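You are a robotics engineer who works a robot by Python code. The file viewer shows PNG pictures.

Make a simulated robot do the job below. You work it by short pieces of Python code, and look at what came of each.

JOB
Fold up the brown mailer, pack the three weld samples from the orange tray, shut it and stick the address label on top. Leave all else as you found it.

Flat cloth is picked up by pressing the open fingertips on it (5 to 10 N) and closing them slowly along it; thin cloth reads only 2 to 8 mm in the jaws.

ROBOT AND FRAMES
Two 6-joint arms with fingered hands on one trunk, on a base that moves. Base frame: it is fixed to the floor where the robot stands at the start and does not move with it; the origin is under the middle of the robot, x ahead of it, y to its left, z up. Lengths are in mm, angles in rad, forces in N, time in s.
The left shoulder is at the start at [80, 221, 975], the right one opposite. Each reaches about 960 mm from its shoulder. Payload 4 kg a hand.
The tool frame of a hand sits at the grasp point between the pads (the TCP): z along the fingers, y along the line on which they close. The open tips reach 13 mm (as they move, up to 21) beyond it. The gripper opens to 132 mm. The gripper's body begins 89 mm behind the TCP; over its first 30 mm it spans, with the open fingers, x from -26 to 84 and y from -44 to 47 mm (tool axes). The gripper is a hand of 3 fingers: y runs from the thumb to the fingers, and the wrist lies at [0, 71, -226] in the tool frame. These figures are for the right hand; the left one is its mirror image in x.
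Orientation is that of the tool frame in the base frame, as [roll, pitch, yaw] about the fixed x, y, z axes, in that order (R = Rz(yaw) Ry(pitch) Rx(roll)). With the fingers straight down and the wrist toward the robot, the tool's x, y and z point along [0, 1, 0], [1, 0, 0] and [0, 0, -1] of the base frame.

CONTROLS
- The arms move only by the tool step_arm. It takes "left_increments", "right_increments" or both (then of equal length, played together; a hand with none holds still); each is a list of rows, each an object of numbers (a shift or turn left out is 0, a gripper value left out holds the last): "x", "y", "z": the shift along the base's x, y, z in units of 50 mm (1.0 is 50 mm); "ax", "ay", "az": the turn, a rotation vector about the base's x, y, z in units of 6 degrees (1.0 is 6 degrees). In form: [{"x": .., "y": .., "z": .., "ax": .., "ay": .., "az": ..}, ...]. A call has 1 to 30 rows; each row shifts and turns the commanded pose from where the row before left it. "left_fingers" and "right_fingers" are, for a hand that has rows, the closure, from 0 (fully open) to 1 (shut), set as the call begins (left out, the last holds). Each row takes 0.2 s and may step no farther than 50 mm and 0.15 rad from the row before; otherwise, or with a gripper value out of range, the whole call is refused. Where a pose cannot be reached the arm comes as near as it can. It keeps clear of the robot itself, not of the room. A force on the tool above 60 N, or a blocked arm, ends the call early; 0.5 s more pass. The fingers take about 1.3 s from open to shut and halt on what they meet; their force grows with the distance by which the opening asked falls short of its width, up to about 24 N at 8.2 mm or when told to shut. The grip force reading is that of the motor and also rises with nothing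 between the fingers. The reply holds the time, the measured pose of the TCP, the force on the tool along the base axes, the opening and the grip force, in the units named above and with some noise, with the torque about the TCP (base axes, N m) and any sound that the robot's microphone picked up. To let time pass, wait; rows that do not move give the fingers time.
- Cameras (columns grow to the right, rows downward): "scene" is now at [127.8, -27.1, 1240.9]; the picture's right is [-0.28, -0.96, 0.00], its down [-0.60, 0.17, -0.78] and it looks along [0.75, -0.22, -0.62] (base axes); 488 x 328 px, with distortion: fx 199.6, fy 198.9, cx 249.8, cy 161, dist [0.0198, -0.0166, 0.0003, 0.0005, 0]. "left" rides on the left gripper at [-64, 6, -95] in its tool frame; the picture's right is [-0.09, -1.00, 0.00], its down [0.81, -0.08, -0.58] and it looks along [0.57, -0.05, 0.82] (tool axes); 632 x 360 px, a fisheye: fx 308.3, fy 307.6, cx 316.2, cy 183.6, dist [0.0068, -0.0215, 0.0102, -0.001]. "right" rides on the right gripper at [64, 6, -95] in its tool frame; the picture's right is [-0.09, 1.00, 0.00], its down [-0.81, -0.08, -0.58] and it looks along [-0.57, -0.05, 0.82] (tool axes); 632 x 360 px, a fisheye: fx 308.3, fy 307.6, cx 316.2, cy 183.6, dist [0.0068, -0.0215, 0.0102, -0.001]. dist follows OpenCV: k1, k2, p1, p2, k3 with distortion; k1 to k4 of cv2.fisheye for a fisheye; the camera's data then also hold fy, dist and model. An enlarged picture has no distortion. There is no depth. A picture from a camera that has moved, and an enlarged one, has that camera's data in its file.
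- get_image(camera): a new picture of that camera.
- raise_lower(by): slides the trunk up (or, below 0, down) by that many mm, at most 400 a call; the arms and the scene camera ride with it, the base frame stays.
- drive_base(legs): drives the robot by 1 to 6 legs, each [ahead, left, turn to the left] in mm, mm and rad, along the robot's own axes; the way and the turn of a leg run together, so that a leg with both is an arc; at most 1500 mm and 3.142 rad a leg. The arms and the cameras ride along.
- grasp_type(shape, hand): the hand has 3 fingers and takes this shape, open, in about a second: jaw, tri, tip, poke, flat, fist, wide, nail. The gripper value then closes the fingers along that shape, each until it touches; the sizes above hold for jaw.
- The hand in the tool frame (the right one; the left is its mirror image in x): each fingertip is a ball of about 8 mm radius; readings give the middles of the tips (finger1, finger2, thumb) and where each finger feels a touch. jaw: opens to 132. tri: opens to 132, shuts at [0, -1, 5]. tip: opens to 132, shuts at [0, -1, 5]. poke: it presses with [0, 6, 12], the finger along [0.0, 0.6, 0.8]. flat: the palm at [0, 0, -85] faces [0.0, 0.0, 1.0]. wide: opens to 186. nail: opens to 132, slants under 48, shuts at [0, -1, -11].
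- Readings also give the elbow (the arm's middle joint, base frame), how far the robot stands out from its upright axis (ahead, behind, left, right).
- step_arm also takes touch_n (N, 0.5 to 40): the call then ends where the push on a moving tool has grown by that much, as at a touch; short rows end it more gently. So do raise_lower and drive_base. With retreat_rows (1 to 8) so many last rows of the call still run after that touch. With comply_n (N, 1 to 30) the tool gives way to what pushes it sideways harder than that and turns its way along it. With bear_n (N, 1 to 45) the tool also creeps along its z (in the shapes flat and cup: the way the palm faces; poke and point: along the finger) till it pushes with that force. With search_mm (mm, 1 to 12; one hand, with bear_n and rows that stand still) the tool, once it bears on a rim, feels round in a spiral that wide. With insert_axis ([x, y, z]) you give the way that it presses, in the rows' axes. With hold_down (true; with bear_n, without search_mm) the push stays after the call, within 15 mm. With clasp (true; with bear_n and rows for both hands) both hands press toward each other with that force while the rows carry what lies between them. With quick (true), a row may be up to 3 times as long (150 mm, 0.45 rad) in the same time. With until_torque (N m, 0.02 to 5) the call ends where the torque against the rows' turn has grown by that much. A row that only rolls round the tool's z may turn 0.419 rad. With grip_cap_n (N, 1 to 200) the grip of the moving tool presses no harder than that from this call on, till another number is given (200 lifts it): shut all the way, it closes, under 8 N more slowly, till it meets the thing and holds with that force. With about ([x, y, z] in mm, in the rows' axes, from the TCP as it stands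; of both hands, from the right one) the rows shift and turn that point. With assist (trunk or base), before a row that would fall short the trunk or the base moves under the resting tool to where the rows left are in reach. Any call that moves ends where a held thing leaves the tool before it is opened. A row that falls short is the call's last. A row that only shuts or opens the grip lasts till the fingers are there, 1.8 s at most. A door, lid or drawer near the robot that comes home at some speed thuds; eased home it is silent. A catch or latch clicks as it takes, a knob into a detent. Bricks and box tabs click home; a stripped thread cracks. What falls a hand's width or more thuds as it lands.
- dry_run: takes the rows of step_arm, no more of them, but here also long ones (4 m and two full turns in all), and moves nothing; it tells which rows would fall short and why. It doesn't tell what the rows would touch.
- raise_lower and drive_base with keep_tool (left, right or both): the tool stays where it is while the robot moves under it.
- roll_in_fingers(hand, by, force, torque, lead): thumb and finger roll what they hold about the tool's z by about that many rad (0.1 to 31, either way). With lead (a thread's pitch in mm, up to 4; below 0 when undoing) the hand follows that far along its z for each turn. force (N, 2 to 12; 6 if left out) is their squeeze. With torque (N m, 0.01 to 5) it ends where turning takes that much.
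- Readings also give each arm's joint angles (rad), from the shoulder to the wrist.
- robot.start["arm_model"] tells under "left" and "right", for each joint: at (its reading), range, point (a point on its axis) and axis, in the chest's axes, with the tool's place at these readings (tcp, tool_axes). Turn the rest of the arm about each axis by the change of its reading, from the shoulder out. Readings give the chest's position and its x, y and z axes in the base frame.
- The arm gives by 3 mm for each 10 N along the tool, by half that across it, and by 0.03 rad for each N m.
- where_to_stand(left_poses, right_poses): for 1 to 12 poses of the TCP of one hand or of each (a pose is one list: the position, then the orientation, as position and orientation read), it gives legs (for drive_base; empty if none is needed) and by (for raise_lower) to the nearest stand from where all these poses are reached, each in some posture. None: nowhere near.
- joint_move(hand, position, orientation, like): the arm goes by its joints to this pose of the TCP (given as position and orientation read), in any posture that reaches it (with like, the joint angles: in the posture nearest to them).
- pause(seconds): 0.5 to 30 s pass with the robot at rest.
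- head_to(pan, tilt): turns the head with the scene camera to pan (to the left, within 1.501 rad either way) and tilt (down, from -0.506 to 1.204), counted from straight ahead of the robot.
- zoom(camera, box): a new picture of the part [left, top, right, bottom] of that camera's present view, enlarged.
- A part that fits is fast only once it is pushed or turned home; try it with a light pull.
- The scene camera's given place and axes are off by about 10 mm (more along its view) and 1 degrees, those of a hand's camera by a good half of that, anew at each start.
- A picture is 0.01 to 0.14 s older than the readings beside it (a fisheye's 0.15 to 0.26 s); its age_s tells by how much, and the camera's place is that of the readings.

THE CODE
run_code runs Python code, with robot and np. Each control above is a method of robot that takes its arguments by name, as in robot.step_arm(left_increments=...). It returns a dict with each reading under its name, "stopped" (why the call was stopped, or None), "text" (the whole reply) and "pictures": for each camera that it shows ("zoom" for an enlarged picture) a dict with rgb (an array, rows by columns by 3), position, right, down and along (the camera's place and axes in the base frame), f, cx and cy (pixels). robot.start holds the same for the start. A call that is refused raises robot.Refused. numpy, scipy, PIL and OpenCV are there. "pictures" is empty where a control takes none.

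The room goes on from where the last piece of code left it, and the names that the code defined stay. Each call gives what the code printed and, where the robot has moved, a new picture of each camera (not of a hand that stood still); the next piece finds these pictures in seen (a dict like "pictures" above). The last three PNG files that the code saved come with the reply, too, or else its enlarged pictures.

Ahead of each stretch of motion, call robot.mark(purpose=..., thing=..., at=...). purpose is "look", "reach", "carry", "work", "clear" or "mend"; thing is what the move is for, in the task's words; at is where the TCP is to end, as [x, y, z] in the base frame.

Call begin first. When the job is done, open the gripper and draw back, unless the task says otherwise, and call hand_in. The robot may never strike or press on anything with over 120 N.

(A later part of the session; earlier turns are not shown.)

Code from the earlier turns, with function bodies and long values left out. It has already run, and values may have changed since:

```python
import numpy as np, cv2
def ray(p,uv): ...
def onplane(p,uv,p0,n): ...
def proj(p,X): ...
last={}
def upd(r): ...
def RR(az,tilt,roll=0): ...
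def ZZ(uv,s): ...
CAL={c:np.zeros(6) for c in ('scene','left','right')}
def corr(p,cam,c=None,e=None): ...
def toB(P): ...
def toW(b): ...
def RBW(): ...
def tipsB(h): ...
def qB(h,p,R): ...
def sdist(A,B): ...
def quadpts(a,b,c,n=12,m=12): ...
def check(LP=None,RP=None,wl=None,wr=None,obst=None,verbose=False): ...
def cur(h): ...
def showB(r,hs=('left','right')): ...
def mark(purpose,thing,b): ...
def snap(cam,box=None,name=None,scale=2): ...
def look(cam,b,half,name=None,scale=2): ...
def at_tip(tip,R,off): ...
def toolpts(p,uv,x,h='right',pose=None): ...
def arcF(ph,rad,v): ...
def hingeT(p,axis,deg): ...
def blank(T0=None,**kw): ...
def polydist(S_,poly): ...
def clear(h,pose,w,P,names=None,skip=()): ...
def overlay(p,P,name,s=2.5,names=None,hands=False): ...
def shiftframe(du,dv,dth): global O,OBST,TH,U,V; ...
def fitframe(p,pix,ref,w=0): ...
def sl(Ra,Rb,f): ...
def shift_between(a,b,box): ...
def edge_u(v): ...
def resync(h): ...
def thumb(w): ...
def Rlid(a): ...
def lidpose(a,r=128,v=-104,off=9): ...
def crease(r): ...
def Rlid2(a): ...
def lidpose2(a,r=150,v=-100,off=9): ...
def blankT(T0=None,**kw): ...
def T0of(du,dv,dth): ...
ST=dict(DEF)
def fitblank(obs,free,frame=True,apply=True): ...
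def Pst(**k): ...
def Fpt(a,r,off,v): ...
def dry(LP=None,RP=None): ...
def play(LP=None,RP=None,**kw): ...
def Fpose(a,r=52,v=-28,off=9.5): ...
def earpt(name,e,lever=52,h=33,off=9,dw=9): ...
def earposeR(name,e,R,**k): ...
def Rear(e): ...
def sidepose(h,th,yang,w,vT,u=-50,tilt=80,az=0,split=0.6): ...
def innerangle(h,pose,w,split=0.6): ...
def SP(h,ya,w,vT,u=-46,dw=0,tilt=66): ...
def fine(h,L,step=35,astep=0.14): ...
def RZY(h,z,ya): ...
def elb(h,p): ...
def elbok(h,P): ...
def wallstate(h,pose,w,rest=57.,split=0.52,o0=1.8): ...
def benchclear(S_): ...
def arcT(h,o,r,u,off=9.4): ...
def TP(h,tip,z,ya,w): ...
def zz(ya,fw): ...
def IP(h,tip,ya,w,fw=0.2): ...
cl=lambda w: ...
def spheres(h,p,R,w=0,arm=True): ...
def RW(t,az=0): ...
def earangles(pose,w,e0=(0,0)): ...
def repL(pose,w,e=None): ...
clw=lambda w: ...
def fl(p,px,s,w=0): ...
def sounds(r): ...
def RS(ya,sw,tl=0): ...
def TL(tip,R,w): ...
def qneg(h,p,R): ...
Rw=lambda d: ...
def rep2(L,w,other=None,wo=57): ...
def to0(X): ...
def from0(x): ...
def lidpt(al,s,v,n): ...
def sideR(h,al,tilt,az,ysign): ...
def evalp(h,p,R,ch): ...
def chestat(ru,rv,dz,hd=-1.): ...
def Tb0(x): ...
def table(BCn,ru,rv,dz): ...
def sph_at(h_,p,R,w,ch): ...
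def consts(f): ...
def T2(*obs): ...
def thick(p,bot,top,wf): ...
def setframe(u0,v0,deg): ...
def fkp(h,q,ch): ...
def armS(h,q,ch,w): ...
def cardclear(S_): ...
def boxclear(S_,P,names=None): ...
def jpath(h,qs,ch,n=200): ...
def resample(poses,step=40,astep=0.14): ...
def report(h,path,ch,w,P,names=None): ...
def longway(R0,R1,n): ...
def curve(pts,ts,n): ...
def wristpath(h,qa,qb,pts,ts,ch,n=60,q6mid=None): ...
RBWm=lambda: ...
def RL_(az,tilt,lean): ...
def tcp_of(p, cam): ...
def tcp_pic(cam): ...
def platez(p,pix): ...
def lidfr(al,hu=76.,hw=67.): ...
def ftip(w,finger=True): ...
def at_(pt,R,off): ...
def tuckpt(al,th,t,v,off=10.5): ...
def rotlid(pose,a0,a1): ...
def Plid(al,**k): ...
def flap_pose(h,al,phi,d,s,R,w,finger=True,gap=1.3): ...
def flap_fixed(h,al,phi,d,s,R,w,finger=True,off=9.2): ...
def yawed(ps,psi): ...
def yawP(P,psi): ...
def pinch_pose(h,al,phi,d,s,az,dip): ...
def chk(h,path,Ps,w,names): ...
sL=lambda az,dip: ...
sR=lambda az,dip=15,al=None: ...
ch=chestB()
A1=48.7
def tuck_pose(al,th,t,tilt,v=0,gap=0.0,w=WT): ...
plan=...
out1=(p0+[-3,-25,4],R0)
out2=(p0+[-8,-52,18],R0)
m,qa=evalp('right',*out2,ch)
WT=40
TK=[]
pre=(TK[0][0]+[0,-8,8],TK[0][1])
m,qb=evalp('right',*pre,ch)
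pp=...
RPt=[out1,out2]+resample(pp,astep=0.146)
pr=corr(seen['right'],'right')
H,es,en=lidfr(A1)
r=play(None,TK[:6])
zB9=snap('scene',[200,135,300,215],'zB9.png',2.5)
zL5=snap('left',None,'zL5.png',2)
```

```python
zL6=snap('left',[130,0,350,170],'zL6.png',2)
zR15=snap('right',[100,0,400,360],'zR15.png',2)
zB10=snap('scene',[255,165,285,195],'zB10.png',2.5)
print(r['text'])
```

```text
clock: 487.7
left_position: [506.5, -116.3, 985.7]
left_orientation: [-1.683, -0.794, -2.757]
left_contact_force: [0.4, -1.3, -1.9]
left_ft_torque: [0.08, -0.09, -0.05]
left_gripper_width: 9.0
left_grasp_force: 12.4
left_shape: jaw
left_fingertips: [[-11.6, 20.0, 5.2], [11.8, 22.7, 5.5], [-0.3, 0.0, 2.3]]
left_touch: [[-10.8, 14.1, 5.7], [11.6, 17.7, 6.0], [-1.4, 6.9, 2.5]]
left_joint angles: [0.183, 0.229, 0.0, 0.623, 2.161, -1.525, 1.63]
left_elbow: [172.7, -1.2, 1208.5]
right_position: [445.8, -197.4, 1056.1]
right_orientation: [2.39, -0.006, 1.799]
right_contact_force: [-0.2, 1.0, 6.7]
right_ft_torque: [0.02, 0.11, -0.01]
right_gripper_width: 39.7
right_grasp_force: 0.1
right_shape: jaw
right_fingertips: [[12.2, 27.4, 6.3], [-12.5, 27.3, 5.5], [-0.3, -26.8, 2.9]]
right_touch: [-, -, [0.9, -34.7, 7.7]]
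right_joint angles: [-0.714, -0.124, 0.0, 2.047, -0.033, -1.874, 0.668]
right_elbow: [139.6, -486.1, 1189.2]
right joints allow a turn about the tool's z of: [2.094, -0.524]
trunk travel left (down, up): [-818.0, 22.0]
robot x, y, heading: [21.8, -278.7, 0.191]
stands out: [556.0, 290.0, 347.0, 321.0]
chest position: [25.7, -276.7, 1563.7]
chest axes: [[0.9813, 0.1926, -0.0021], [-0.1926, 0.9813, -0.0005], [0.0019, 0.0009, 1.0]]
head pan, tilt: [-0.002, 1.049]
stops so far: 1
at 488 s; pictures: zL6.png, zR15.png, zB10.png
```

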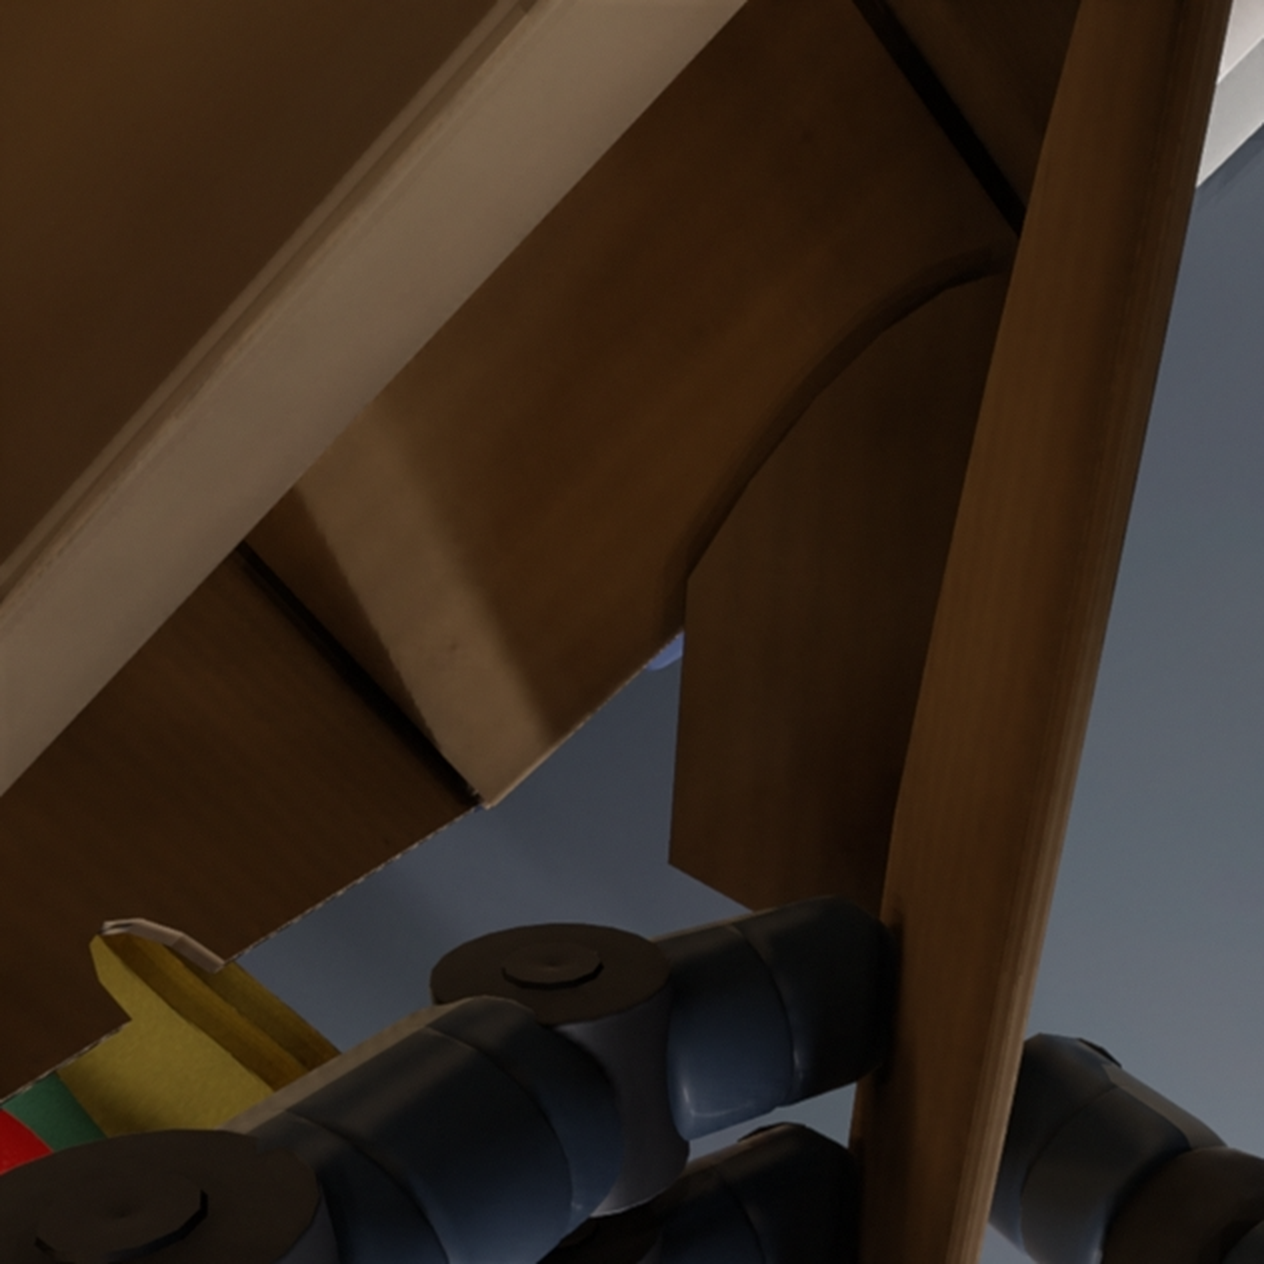

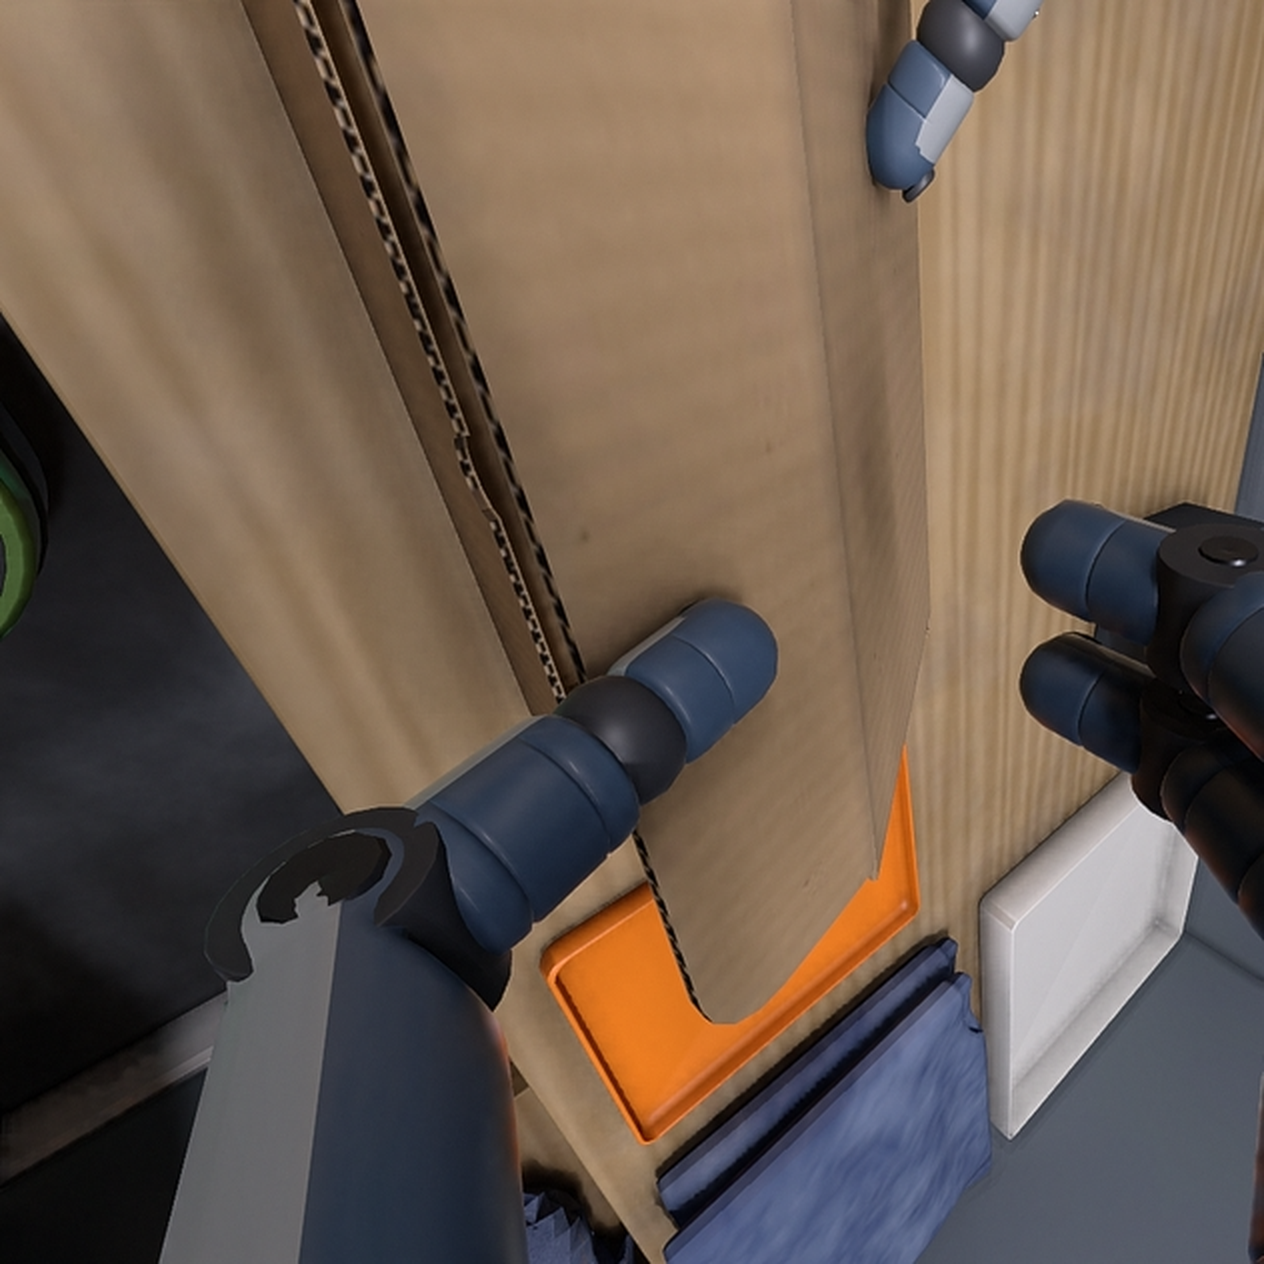

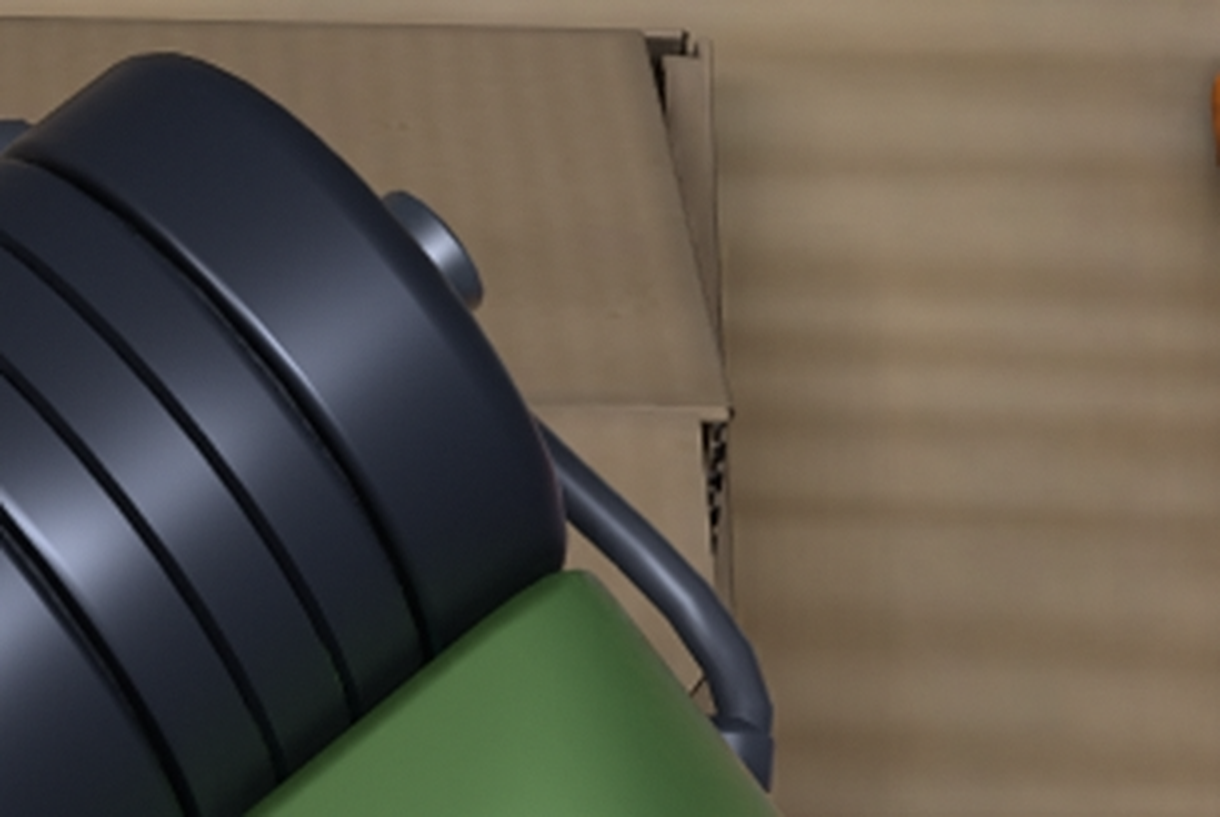

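```python
obs=[(zB9,2.5,[('lid',(288,104),(355,453)),('lid',(288,-104),(858,465)),('lid',(143,-104),(828,321)),('F',(-142,112),(347,615)),('base',(-75,115),(353,655)),('B',(143,-112),(846,320))]),
 (zR15,2,[('lid',(288,-104),(876,879)),('tuck',(350,-80),(697,1008)),('base',(-75,-115),(535,712))]),
 (zL5,2,[('lid',(288,104),(520,688))]),(zL6,2,[('dR',(259,-163.5),(669,863)),('dR',(205,-163.5),(687,581)),('F',(-142,-107),(480,803))])]
ST.update(tuck=35,dR=90,lid=48)
fitblank(obs,['lid','tuck','dR','B'],apply=False)
fitblank(obs,['lid','tuck','dR'],apply=False)
r2=robot.pause(seconds=1.0); upd(r2)
print([ (k,v) for k,v in r2.items() if 'force' in k or 'torque' in k or 'touch' in k])
```

```text
frame [ 8.1 -2.9 -2.8] {'lid': 47.1, 'tuck': 22.4, 'dR': 84.4, 'B': 92.7} resid mm [0.7, 1.7, 4.8, 3.4, 4.1, 5.6, 3.8, 1.6, 1.4, 2.8, 0.5, 0.5, 2.3]
frame [ 6.6 -3.2 -2.6] {'lid': 52.0, 'tuck': 23.3, 'dR': 99.3} resid mm [2.2, 3.0, 1.7, 3.0, 5.3, 2.6, 4.9, 5.0, 2.7, 4.5, 1.1, 3.3, 2.7]
[('left_contact_force', [-1.2, -3.7, -2.4]), ('left_mean force', [-0.75, -2.56, -2.86]), ('left_ft_torque', [0.07, -0.09, -0.02]), ('left_grasp_force', 12.4), ('left_touch', [[-11.1, 13.7, 5.5], [11.8, 18.1, 5.5], [-0.5, 6.6, 2.4]]), ('right_contact_force', [-1.4, 1.1, 5.5]), ('right_mean force', [-0.21, 1.19, 6.11]), ('right_ft_torque', [0.01, 0.13, 0.0]), ('right_grasp_force', 0.1), ('right_touch', [None, None, [0.3, -36.9, 10.7]])]
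at 489 s; pictures: scene
```

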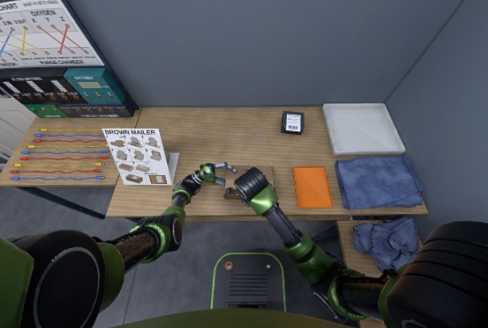

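```python
import inspect
a=snap('scene',[200,135,300,215],'s.png',2)
b=snap('left',None,'l.png',2)
c=snap('right',None,'r.png',2)
print(type(a), cur('left'), cur('right'))
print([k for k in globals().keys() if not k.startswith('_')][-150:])
```

```text
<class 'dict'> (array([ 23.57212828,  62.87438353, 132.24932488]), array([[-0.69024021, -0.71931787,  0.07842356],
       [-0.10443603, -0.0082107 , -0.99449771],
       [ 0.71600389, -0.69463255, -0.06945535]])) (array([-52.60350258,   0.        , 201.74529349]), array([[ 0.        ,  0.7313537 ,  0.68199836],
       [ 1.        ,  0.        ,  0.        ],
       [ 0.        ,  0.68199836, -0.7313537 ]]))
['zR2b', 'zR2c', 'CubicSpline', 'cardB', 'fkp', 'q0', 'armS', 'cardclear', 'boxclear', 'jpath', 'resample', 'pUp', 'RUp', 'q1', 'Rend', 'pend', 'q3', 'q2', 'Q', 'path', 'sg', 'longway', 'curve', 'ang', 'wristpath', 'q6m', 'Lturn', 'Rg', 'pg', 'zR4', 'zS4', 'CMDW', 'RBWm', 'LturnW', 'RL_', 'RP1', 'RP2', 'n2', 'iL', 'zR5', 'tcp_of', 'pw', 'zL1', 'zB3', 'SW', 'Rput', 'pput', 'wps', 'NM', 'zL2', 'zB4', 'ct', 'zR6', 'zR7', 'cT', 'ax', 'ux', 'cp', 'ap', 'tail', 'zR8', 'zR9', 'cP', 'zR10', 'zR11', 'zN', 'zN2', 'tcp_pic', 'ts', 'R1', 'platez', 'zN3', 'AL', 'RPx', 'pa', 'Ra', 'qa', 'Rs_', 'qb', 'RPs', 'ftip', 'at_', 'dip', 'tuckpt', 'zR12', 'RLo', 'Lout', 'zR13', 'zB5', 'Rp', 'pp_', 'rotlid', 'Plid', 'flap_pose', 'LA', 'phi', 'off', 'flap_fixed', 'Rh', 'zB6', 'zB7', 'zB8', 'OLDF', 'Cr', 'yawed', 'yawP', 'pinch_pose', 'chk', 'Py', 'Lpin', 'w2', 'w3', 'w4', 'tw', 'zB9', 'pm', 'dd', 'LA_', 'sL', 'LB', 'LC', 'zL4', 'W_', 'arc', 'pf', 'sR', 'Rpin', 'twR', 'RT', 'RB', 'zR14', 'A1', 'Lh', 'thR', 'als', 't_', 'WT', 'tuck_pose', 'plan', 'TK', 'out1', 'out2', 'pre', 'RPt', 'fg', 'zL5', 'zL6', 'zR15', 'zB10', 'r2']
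at 489 s; pictures: s.png, l.png, r.png
```

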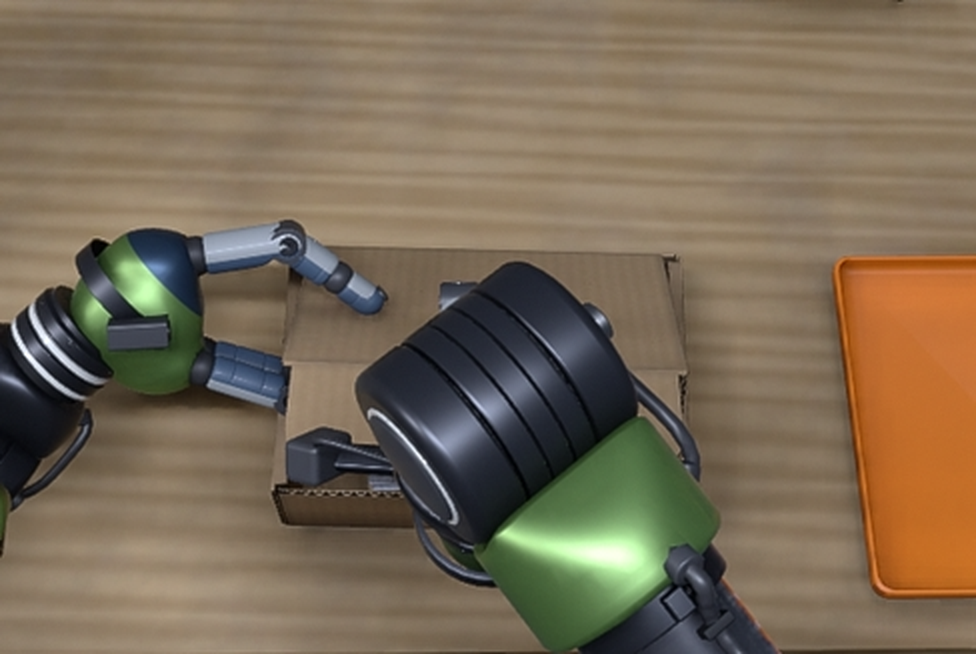

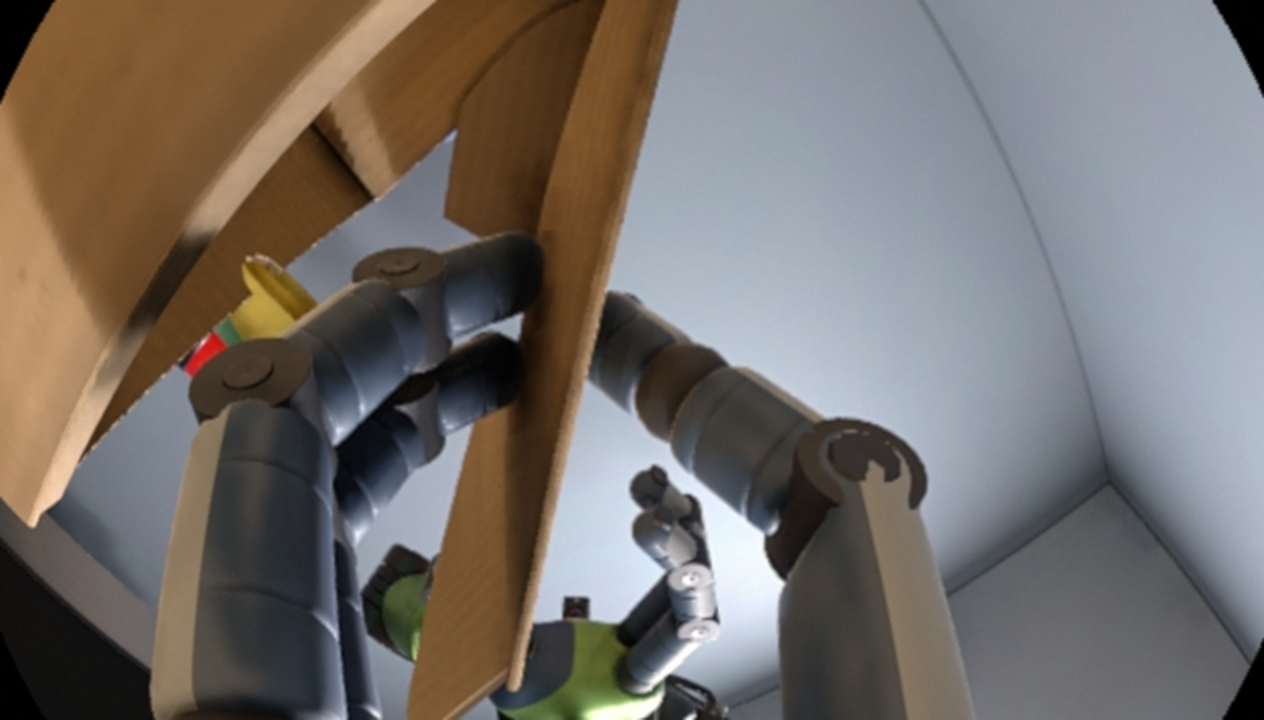

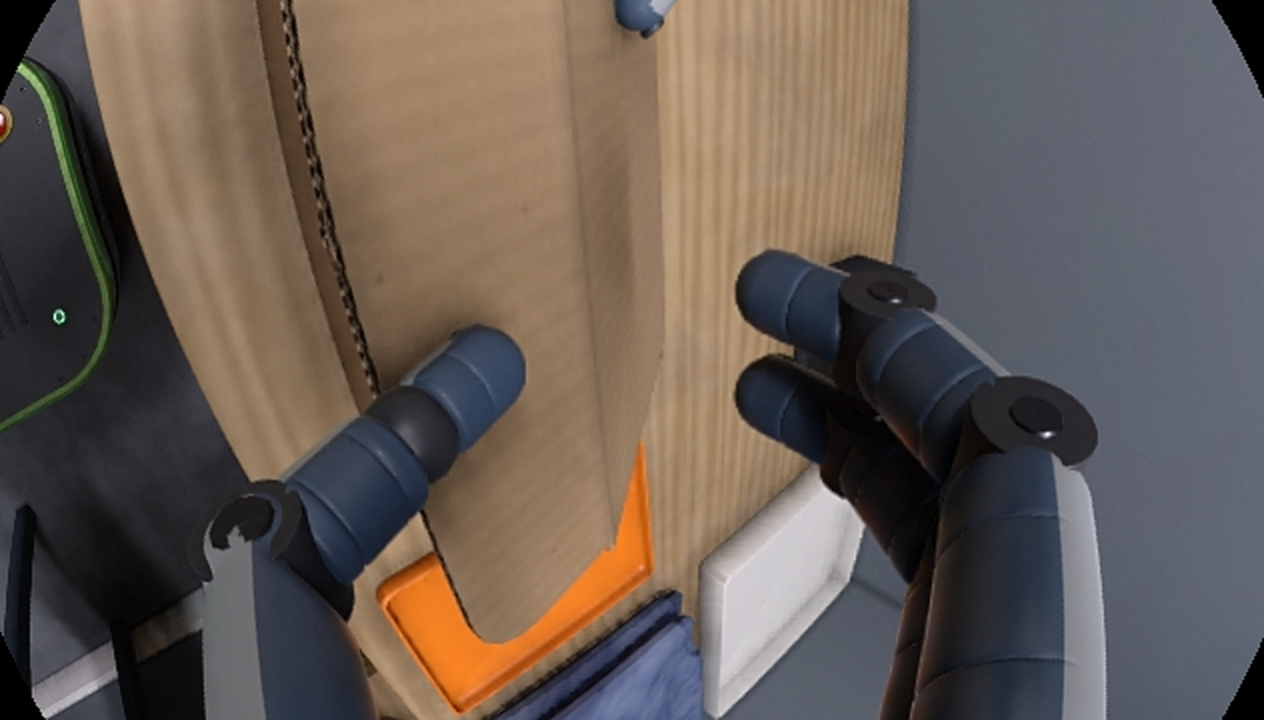

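```python
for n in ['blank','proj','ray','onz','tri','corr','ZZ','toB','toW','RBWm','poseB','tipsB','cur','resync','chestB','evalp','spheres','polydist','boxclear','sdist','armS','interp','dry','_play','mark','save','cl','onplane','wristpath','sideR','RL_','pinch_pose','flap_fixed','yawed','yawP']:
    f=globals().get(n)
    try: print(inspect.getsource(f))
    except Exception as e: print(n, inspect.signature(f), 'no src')
print({k:(type(v).__name__) for k,v in a.items()})
P=Pst(); print({k:np.round(v,0).tolist() for k,v in P.items() if k in('lid','tuck','F','B','dL','dR')})
print(P.keys())
```

```text
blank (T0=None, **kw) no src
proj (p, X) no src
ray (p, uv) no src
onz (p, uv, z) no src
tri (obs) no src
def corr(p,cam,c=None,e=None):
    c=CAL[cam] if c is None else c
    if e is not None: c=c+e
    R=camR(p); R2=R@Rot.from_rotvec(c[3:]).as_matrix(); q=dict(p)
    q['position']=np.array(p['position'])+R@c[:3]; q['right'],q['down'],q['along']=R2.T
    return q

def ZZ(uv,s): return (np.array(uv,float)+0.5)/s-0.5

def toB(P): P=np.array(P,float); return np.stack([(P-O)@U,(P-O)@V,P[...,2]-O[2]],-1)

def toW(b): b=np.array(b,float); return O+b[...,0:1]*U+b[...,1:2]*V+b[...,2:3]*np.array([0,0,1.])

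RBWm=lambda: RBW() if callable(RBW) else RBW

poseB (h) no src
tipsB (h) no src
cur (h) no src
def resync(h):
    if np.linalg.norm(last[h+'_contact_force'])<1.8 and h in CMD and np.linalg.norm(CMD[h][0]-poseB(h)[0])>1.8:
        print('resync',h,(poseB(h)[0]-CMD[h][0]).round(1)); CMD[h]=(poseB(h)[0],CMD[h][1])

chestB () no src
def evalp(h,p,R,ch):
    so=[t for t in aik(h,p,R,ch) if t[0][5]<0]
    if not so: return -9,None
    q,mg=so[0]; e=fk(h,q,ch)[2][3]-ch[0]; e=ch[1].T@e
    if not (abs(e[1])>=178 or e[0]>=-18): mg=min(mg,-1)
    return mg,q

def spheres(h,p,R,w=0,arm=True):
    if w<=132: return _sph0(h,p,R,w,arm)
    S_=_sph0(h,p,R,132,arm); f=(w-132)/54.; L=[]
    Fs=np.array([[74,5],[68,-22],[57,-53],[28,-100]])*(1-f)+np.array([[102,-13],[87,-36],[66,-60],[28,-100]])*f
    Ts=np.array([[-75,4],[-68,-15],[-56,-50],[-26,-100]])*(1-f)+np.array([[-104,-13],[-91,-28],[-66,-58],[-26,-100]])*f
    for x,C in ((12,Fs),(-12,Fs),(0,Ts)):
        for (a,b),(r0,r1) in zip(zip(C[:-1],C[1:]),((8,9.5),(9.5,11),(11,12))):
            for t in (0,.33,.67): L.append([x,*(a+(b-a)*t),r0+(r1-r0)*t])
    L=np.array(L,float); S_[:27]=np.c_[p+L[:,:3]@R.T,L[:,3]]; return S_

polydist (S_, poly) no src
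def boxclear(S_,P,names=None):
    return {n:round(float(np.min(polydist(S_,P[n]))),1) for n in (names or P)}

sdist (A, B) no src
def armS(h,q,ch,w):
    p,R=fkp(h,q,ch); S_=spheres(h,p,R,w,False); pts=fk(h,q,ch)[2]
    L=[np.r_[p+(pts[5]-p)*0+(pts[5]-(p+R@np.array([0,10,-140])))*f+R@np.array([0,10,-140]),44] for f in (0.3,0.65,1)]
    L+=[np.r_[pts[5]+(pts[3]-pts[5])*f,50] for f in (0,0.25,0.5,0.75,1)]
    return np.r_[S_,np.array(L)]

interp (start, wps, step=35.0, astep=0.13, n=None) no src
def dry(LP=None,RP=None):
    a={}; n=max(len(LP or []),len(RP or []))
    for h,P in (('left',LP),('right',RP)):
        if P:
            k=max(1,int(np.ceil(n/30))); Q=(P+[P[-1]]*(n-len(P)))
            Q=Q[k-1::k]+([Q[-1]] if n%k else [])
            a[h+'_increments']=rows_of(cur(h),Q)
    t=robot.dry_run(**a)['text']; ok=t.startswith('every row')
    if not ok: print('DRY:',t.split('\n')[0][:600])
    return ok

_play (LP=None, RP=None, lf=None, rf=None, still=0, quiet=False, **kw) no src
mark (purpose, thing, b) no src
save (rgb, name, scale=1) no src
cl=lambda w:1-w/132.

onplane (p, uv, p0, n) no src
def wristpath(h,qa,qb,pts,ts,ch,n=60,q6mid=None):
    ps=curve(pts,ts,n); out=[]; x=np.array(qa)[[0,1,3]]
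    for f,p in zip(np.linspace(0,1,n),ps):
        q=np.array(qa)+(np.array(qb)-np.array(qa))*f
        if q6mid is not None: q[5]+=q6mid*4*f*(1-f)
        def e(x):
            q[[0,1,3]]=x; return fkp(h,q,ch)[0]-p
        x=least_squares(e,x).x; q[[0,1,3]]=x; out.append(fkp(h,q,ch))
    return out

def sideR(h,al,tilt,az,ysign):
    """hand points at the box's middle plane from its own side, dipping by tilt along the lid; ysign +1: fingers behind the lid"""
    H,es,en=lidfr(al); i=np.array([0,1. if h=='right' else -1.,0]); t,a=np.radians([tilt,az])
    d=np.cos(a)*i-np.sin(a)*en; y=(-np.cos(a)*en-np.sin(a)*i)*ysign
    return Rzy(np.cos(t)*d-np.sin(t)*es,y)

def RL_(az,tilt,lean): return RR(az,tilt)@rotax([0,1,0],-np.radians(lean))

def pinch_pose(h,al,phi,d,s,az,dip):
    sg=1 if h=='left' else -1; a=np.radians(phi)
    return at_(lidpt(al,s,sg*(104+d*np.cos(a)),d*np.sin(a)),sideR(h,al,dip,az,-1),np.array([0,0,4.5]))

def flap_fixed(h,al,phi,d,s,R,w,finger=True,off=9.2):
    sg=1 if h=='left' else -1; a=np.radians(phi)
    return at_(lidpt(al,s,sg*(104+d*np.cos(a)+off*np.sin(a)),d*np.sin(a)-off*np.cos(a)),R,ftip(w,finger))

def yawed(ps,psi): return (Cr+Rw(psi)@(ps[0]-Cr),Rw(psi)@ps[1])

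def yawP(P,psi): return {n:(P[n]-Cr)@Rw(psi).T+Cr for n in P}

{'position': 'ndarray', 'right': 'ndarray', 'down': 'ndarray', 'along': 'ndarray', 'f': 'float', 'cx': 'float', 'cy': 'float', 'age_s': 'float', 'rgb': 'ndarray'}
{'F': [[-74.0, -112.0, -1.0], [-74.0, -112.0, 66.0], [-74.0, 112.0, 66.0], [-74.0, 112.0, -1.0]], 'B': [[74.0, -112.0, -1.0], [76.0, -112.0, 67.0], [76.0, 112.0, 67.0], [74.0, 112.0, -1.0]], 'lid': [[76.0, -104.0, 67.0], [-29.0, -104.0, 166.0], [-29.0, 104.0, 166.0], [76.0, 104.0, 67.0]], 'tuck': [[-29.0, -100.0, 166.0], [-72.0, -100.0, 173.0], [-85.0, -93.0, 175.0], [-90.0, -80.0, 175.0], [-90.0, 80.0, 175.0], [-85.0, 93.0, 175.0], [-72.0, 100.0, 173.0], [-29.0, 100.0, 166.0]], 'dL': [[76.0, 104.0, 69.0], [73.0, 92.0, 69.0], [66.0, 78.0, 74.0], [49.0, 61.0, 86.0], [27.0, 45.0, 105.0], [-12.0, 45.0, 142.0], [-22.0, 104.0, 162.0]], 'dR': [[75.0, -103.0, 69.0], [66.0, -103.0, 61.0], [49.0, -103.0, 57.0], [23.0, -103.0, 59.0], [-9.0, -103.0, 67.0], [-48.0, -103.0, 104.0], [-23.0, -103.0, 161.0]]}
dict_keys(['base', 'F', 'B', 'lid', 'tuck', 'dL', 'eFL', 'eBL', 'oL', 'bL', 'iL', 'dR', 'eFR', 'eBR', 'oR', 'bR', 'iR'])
at 489 s; pictures: none, as the robot has not moved
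```

```python
from PIL import Image, ImageDraw
def overlay(p,P,name,names=None,scale=2,extra=None):
    im=Image.fromarray(p['rgb']).resize((p['rgb'].shape[1]*scale,p['rgb'].shape[0]*scale),Image.BICUBIC); d=ImageDraw.Draw(im)
    cols=dict(lid='red',tuck='yellow',dL='cyan',dR='lime',F='magenta',B='white',bL='orange',bR='orange')
    for n in (names or ['lid','tuck','dR','dL','F','B','bL','bR']):
        poly=P[n]; pts=[]
        for i in range(len(poly)):
            for f in np.linspace(0,1,12): pts.append(poly[i]+(poly[(i+1)%len(poly)]-poly[i])*f)
        uv=[]
        for x in pts:
            X=toW(x)
            if (X-p['position'])@p['along']<5: uv.append(None); continue
            uv.append((np.array(proj(p,X))+0.5)*scale-0.5)
        for u0,u1 in zip(uv[:-1],uv[1:]):
            if u0 is not None and u1 is not None: d.line([tuple(u0),tuple(u1)],fill=cols.get(n,'blue'),width=1)
    if extra is not None:
        for x in extra:
            u=(np.array(proj(p,toW(x)))+0.5)*scale-0.5; d.ellipse([u[0]-3,u[1]-3,u[0]+3,u[1]+3],outline='red')
    im.save(name)
print(a.keys(), b.keys(), {k:b[k] for k in b if k!='rgb'})
print(CAL)
```

```text
dict_keys(['position', 'right', 'down', 'along', 'f', 'cx', 'cy', 'age_s', 'rgb']) dict_keys(['position', 'right', 'down', 'along', 'f', 'cx', 'cy', 'fy', 'dist', 'model', 'age_s', 'rgb']) {'position': array([516.42760154,  -5.26386297, 942.83401163]), 'right': array([0.75282929, 0.19489089, 0.62879289]), 'down': array([-0.65197307,  0.35278669,  0.67129715]), 'along': array([-0.09101915, -0.91521258,  0.39264707]), 'f': 308.3, 'cx': 316.2, 'cy': 183.6, 'fy': 307.6, 'dist': array([ 0.0068, -0.0215,  0.0102, -0.001 ]), 'model': 'fisheye', 'age_s': 0.247}
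{'scene': array([ 4.23252437e+00,  1.76586583e+00,  5.17622010e+00, -9.79393543e-03,
       -1.53488557e-03, -8.65071080e-03]), 'left': array([ 2.16704289,  2.01155378, -5.47669641, -0.00968492,  0.00686015,
        0.00629383]), 'right': array([-9.17541645e-02, -2.43100845e+00, -1.53318086e+00,  7.90942888e-03,
        5.05808368e-04, -8.96286673e-03])}
at 489 s; pictures: none, as the robot has not moved
```

```python
raw=robot.get_image(camera='left')['pictures']['left']; print(raw['position']-b['position'])
overlay(a,Pst(),'s.png'); overlay(b,Pst(),'l.png'); overlay(c,Pst(),'r.png')
print(a['rgb'].shape)
print(ST)
```

```text
[-0.82760154 -6.13613703 -0.63401163]
Traceback (most recent call last):
  File "code262", line 2, in <module>
    overlay(a,Pst(),'s.png'); overlay(b,Pst(),'l.png'); overlay(c,Pst(),'r.png')
    ~~~~~~~^^^^^^^^^^^^^^^^^
  File "code261", line 15, in overlay
    if u0 is not None and u1 is not None: d.line([tuple(u0),tuple(u1)],fill=cols.get(n,'blue'),width=1)
                                          ~~~~~~^^^^^^^^^^^^^^^^^^^^^^^^^^^^^^^^^^^^^^^^^^^^^^^^^^^^^^^
ValueError: incorrect coordinate type
at 489 s; pictures: none, as the robot has not moved
```

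```python
def pj(p,x): return np.array(proj(p,toW(np.array(x,float)))).reshape(-1)[:2]
def overlay(p,P,name,names=None,scale=2,extra=None):
    im=Image.fromarray(p['rgb']).resize((p['rgb'].shape[1]*scale,p['rgb'].shape[0]*scale),Image.BICUBIC); d=ImageDraw.Draw(im)
    cols=dict(lid='red',tuck='yellow',dL='cyan',dR='lime',F='magenta',B='white',bL='orange',bR='orange')
    for n in (names or ['lid','tuck','dR','dL','F','B','bL','bR']):
        poly=P[n]; pts=[]
        for i in range(len(poly)):
            for f in np.linspace(0,1,12): pts.append(poly[i]+(poly[(i+1)%len(poly)]-poly[i])*f)
        uv=[]
        for x in pts:
            X=toW(x)
            if (X-p['position'])@p['along']<5: uv.append(None); continue
            uv.append((pj(p,x)+0.5)*scale-0.5)
        for u0,u1 in zip(uv[:-1],uv[1:]):
            if u0 is not None and u1 is not None and np.abs(np.r_[u0,u1]).max()<5000: d.line([float(u0[0]),float(u0[1]),float(u1[0]),float(u1[1])],fill=cols.get(n,'blue'),width=1)
    if extra is not None:
        for x in extra:
            u=(pj(p,x)+0.5)*scale-0.5; d.ellipse([u[0]-3,u[1]-3,u[0]+3,u[1]+3],outline='red')
    im.save(name)
def Pal(al,**k):
    B_=k.get('B',ST['B']); return Pst(lid=180-B_-al,**k)
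overlay(a,Pst(),'s.png'); overlay(b,Pst(),'l.png'); overlay(c,Pst(),'r.png')
print(a['rgb'].shape)
```

```text
(327, 488, 3)
at 489 s; pictures: s.png, l.png, r.png
```

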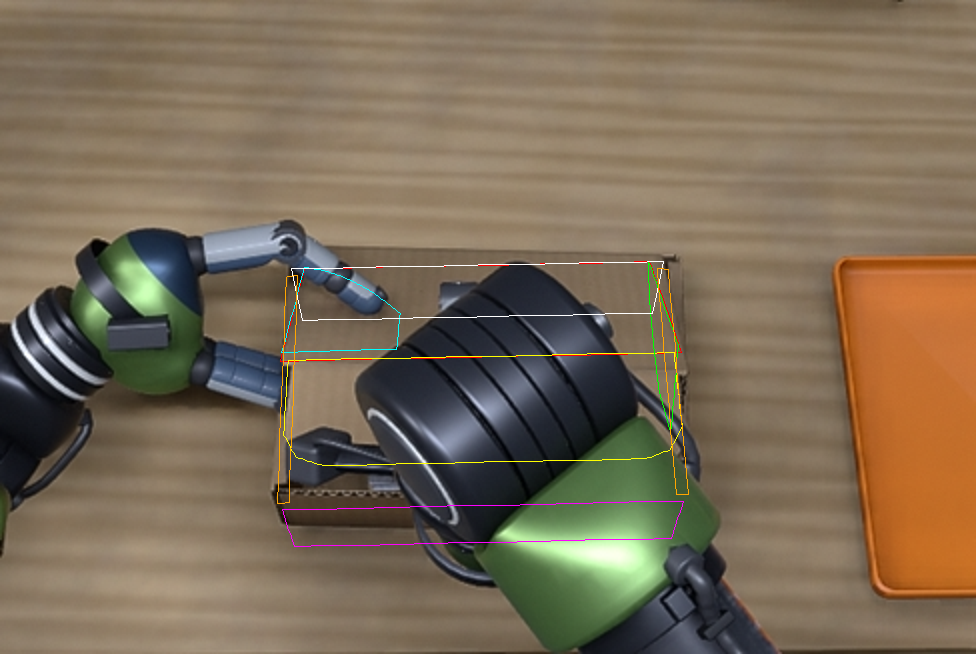

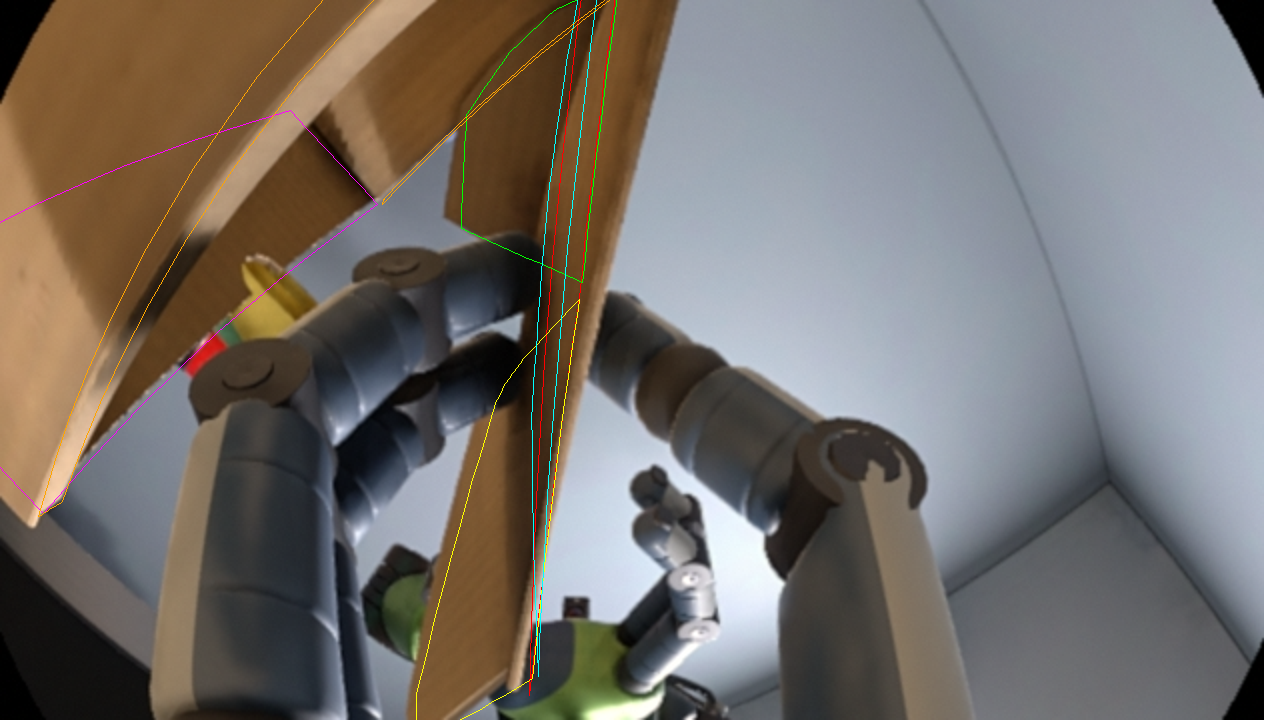

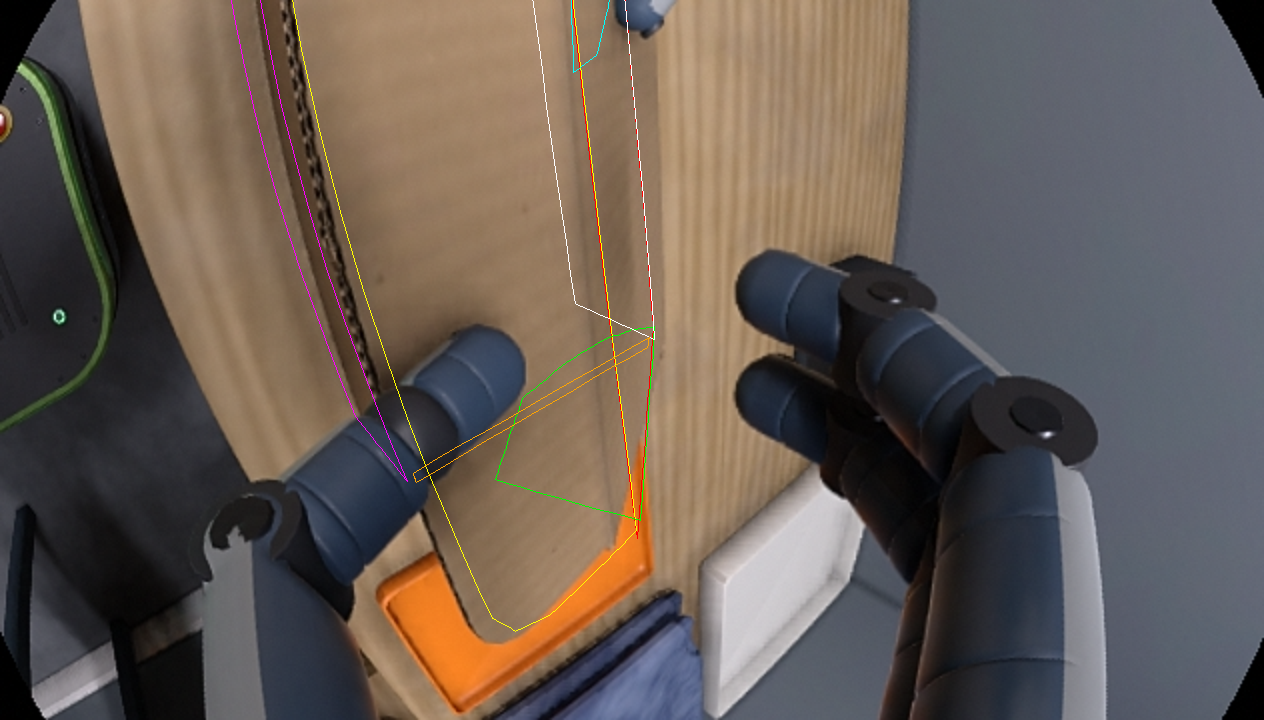

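```python
zA=snap('scene',[222,160,252,205],'s.png',2)
zB=snap('scene',[255,160,285,205],'l.png',2)
print(zA['rgb'].shape)
```

```text
(327, 488, 3)
at 489 s; pictures: s.png, l.png
```

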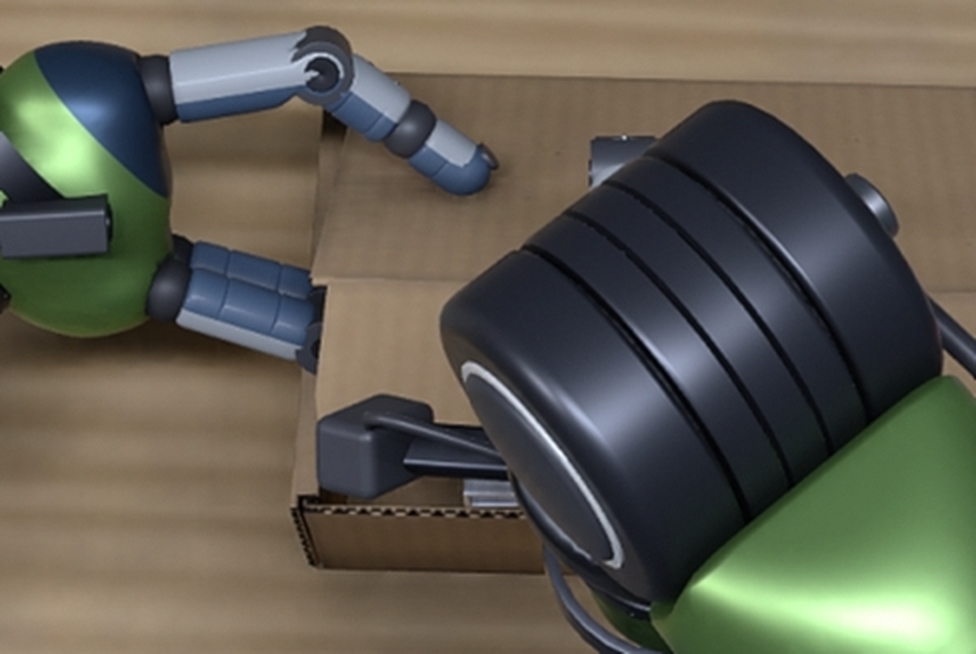

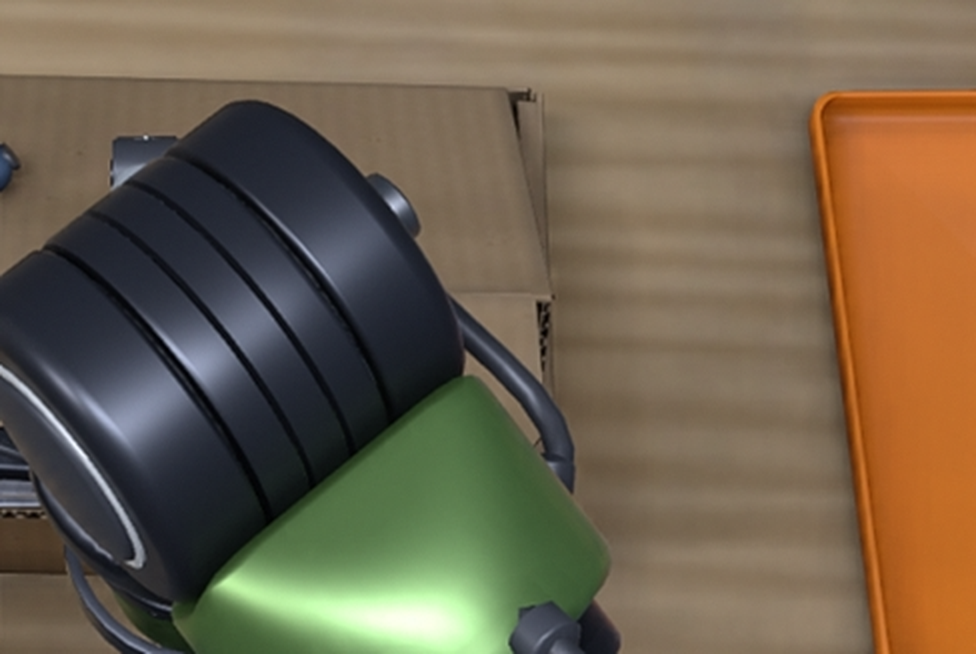

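```python
def model(x,**k):
    du,dv,dth,B_,al,th,dR_=x[:7]
    P=Pst(B=B_,lid=180-B_-al,tuck=th,dR=dR_,**k); M=Rw(dth)
    return {n:P[n]@M.T+np.array([du,dv,0]) for n in P}
def rayB(p,uv):
    o=toB(p['position']); d=np.array(ray(p,uv)).reshape(-1)[:3]; d=toB(p['position']+d)-o
    return o,d/np.linalg.norm(d)
print(ray(zA,ZZ((310,277),2)))
print(Rw(10))
P=Pst(); 
for n in ['base','bL','oL','iL','bR']: print(n,P[n].round(0).tolist())
```

```text
[[ 0.37153193  0.19939988 -0.9067545 ]]
[[ 0.98480775 -0.17364818  0.        ]
 [ 0.17364818  0.98480775  0.        ]
 [ 0.          0.          1.        ]]
base [[-75.0, -115.0, 0.0], [-75.0, 115.0, 0.0], [75.0, 115.0, 0.0], [75.0, -115.0, 0.0]]
bL [[-71.0, 115.0, 66.0], [-71.0, 108.0, 68.0], [71.0, 108.0, 68.0], [71.0, 115.0, 66.0]]
oL [[-75.0, 114.0, -1.0], [-75.0, 114.0, 67.0], [75.0, 114.0, 67.0], [75.0, 114.0, -1.0]]
iL [[-71.0, 109.0, 69.0], [-68.0, 109.0, 2.0], [68.0, 109.0, 2.0], [71.0, 109.0, 69.0]]
bR [[-71.0, -115.0, 66.0], [-71.0, -108.0, 68.0], [71.0, -108.0, 68.0], [71.0, -115.0, 66.0]]
at 489 s; pictures: none, as the robot has not moved
```

```python
from scipy.optimize import least_squares
def res_pt(p,uv,X):
    o,d=rayB(p,ZZ(uv,2)); r=X-o; return r-(r@d)*d
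def res_ln(p,uv,X0,X1):
    o,d=rayB(p,ZZ(uv,2)); n=np.cross(d,X1-X0); n/=np.linalg.norm(n); return np.array([(X0-o)@n])
def fitbox(pts,lns,x0,free,verbose=True):
    x0=np.array(x0,float)
    def parts(y):
        x=x0.copy(); x[free]=y; P=model(x)
        return [res_pt(p,uv,P[n][i]) for p,uv,n,i in pts]+[res_ln(p,uv,P[n][i],P[n][j]) for p,uv,n,i,j in lns]
    s=least_squares(lambda y:np.concatenate(parts(y)),x0[free]); x=x0.copy(); x[free]=s.x
    if verbose: print(x.round(1),[round(float(np.linalg.norm(r)),1) for r in parts(s.x)])
    return x
pts=[(zA,(310,277),'lid',2),(zA,(300,503),'F',2),(zA,(312,567),'F',3),(zB,(506,88),'lid',0),(zB,(549,295),'lid',1),
     (b,(514,688),'lid',2),(b,(378,196),'F',1),(c,(615,547),'lid',1),(b,(445,216),'dR',5)]
lns=[(zA,(400,73),'lid',0,3),(zA,(950,86),'lid',0,3),(zA,(500,513),'F',1,2),(zA,(530,573),'F',0,3),
     (c,(287,10),'tuck',3,4),(c,(372,380),'tuck',3,4),(c,(440,565),'tuck',3,4),(c,(566,20),'lid',1,2),(c,(590,340),'lid',1,2),
     (b,(200,345),'F',1,2),(b,(110,425),'F',1,2),(b,(450,520),'tuck',3,4),(b,(415,660),'tuck',3,4)]
x=fitbox(pts,lns,[8,-3,-2.7,88.5,41,25,90],[0,1,2,3,4,5,6])
x2=fitbox(pts[:5],lns[:4],[8,-3,-2.7,88.5,41,25,90],[0,1,2,3,4])
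P=model(x); overlay(a,P,'s.png'); overlay(b,P,'l.png'); overlay(c,P,'r.png')
```

```text
[ 7.5 -1.5 -2.8 89.2 39.1 28.9 90.4] [0.7, 1.6, 5.0, 3.6, 3.2, 3.1, 3.2, 4.9, 0.1, 3.2, 3.2, 2.0, 0.4, 2.7, 2.3, 2.1, 1.4, 0.5, 0.8, 0.0, 1.6, 1.3]
[ 6.1 -1.5 -3.4 84.9 37.3 25.  90. ] [1.1, 0.9, 4.3, 1.6, 3.8, 0.9, 0.9, 1.3, 1.2]
at 489 s; pictures: s.png, l.png, r.png
```

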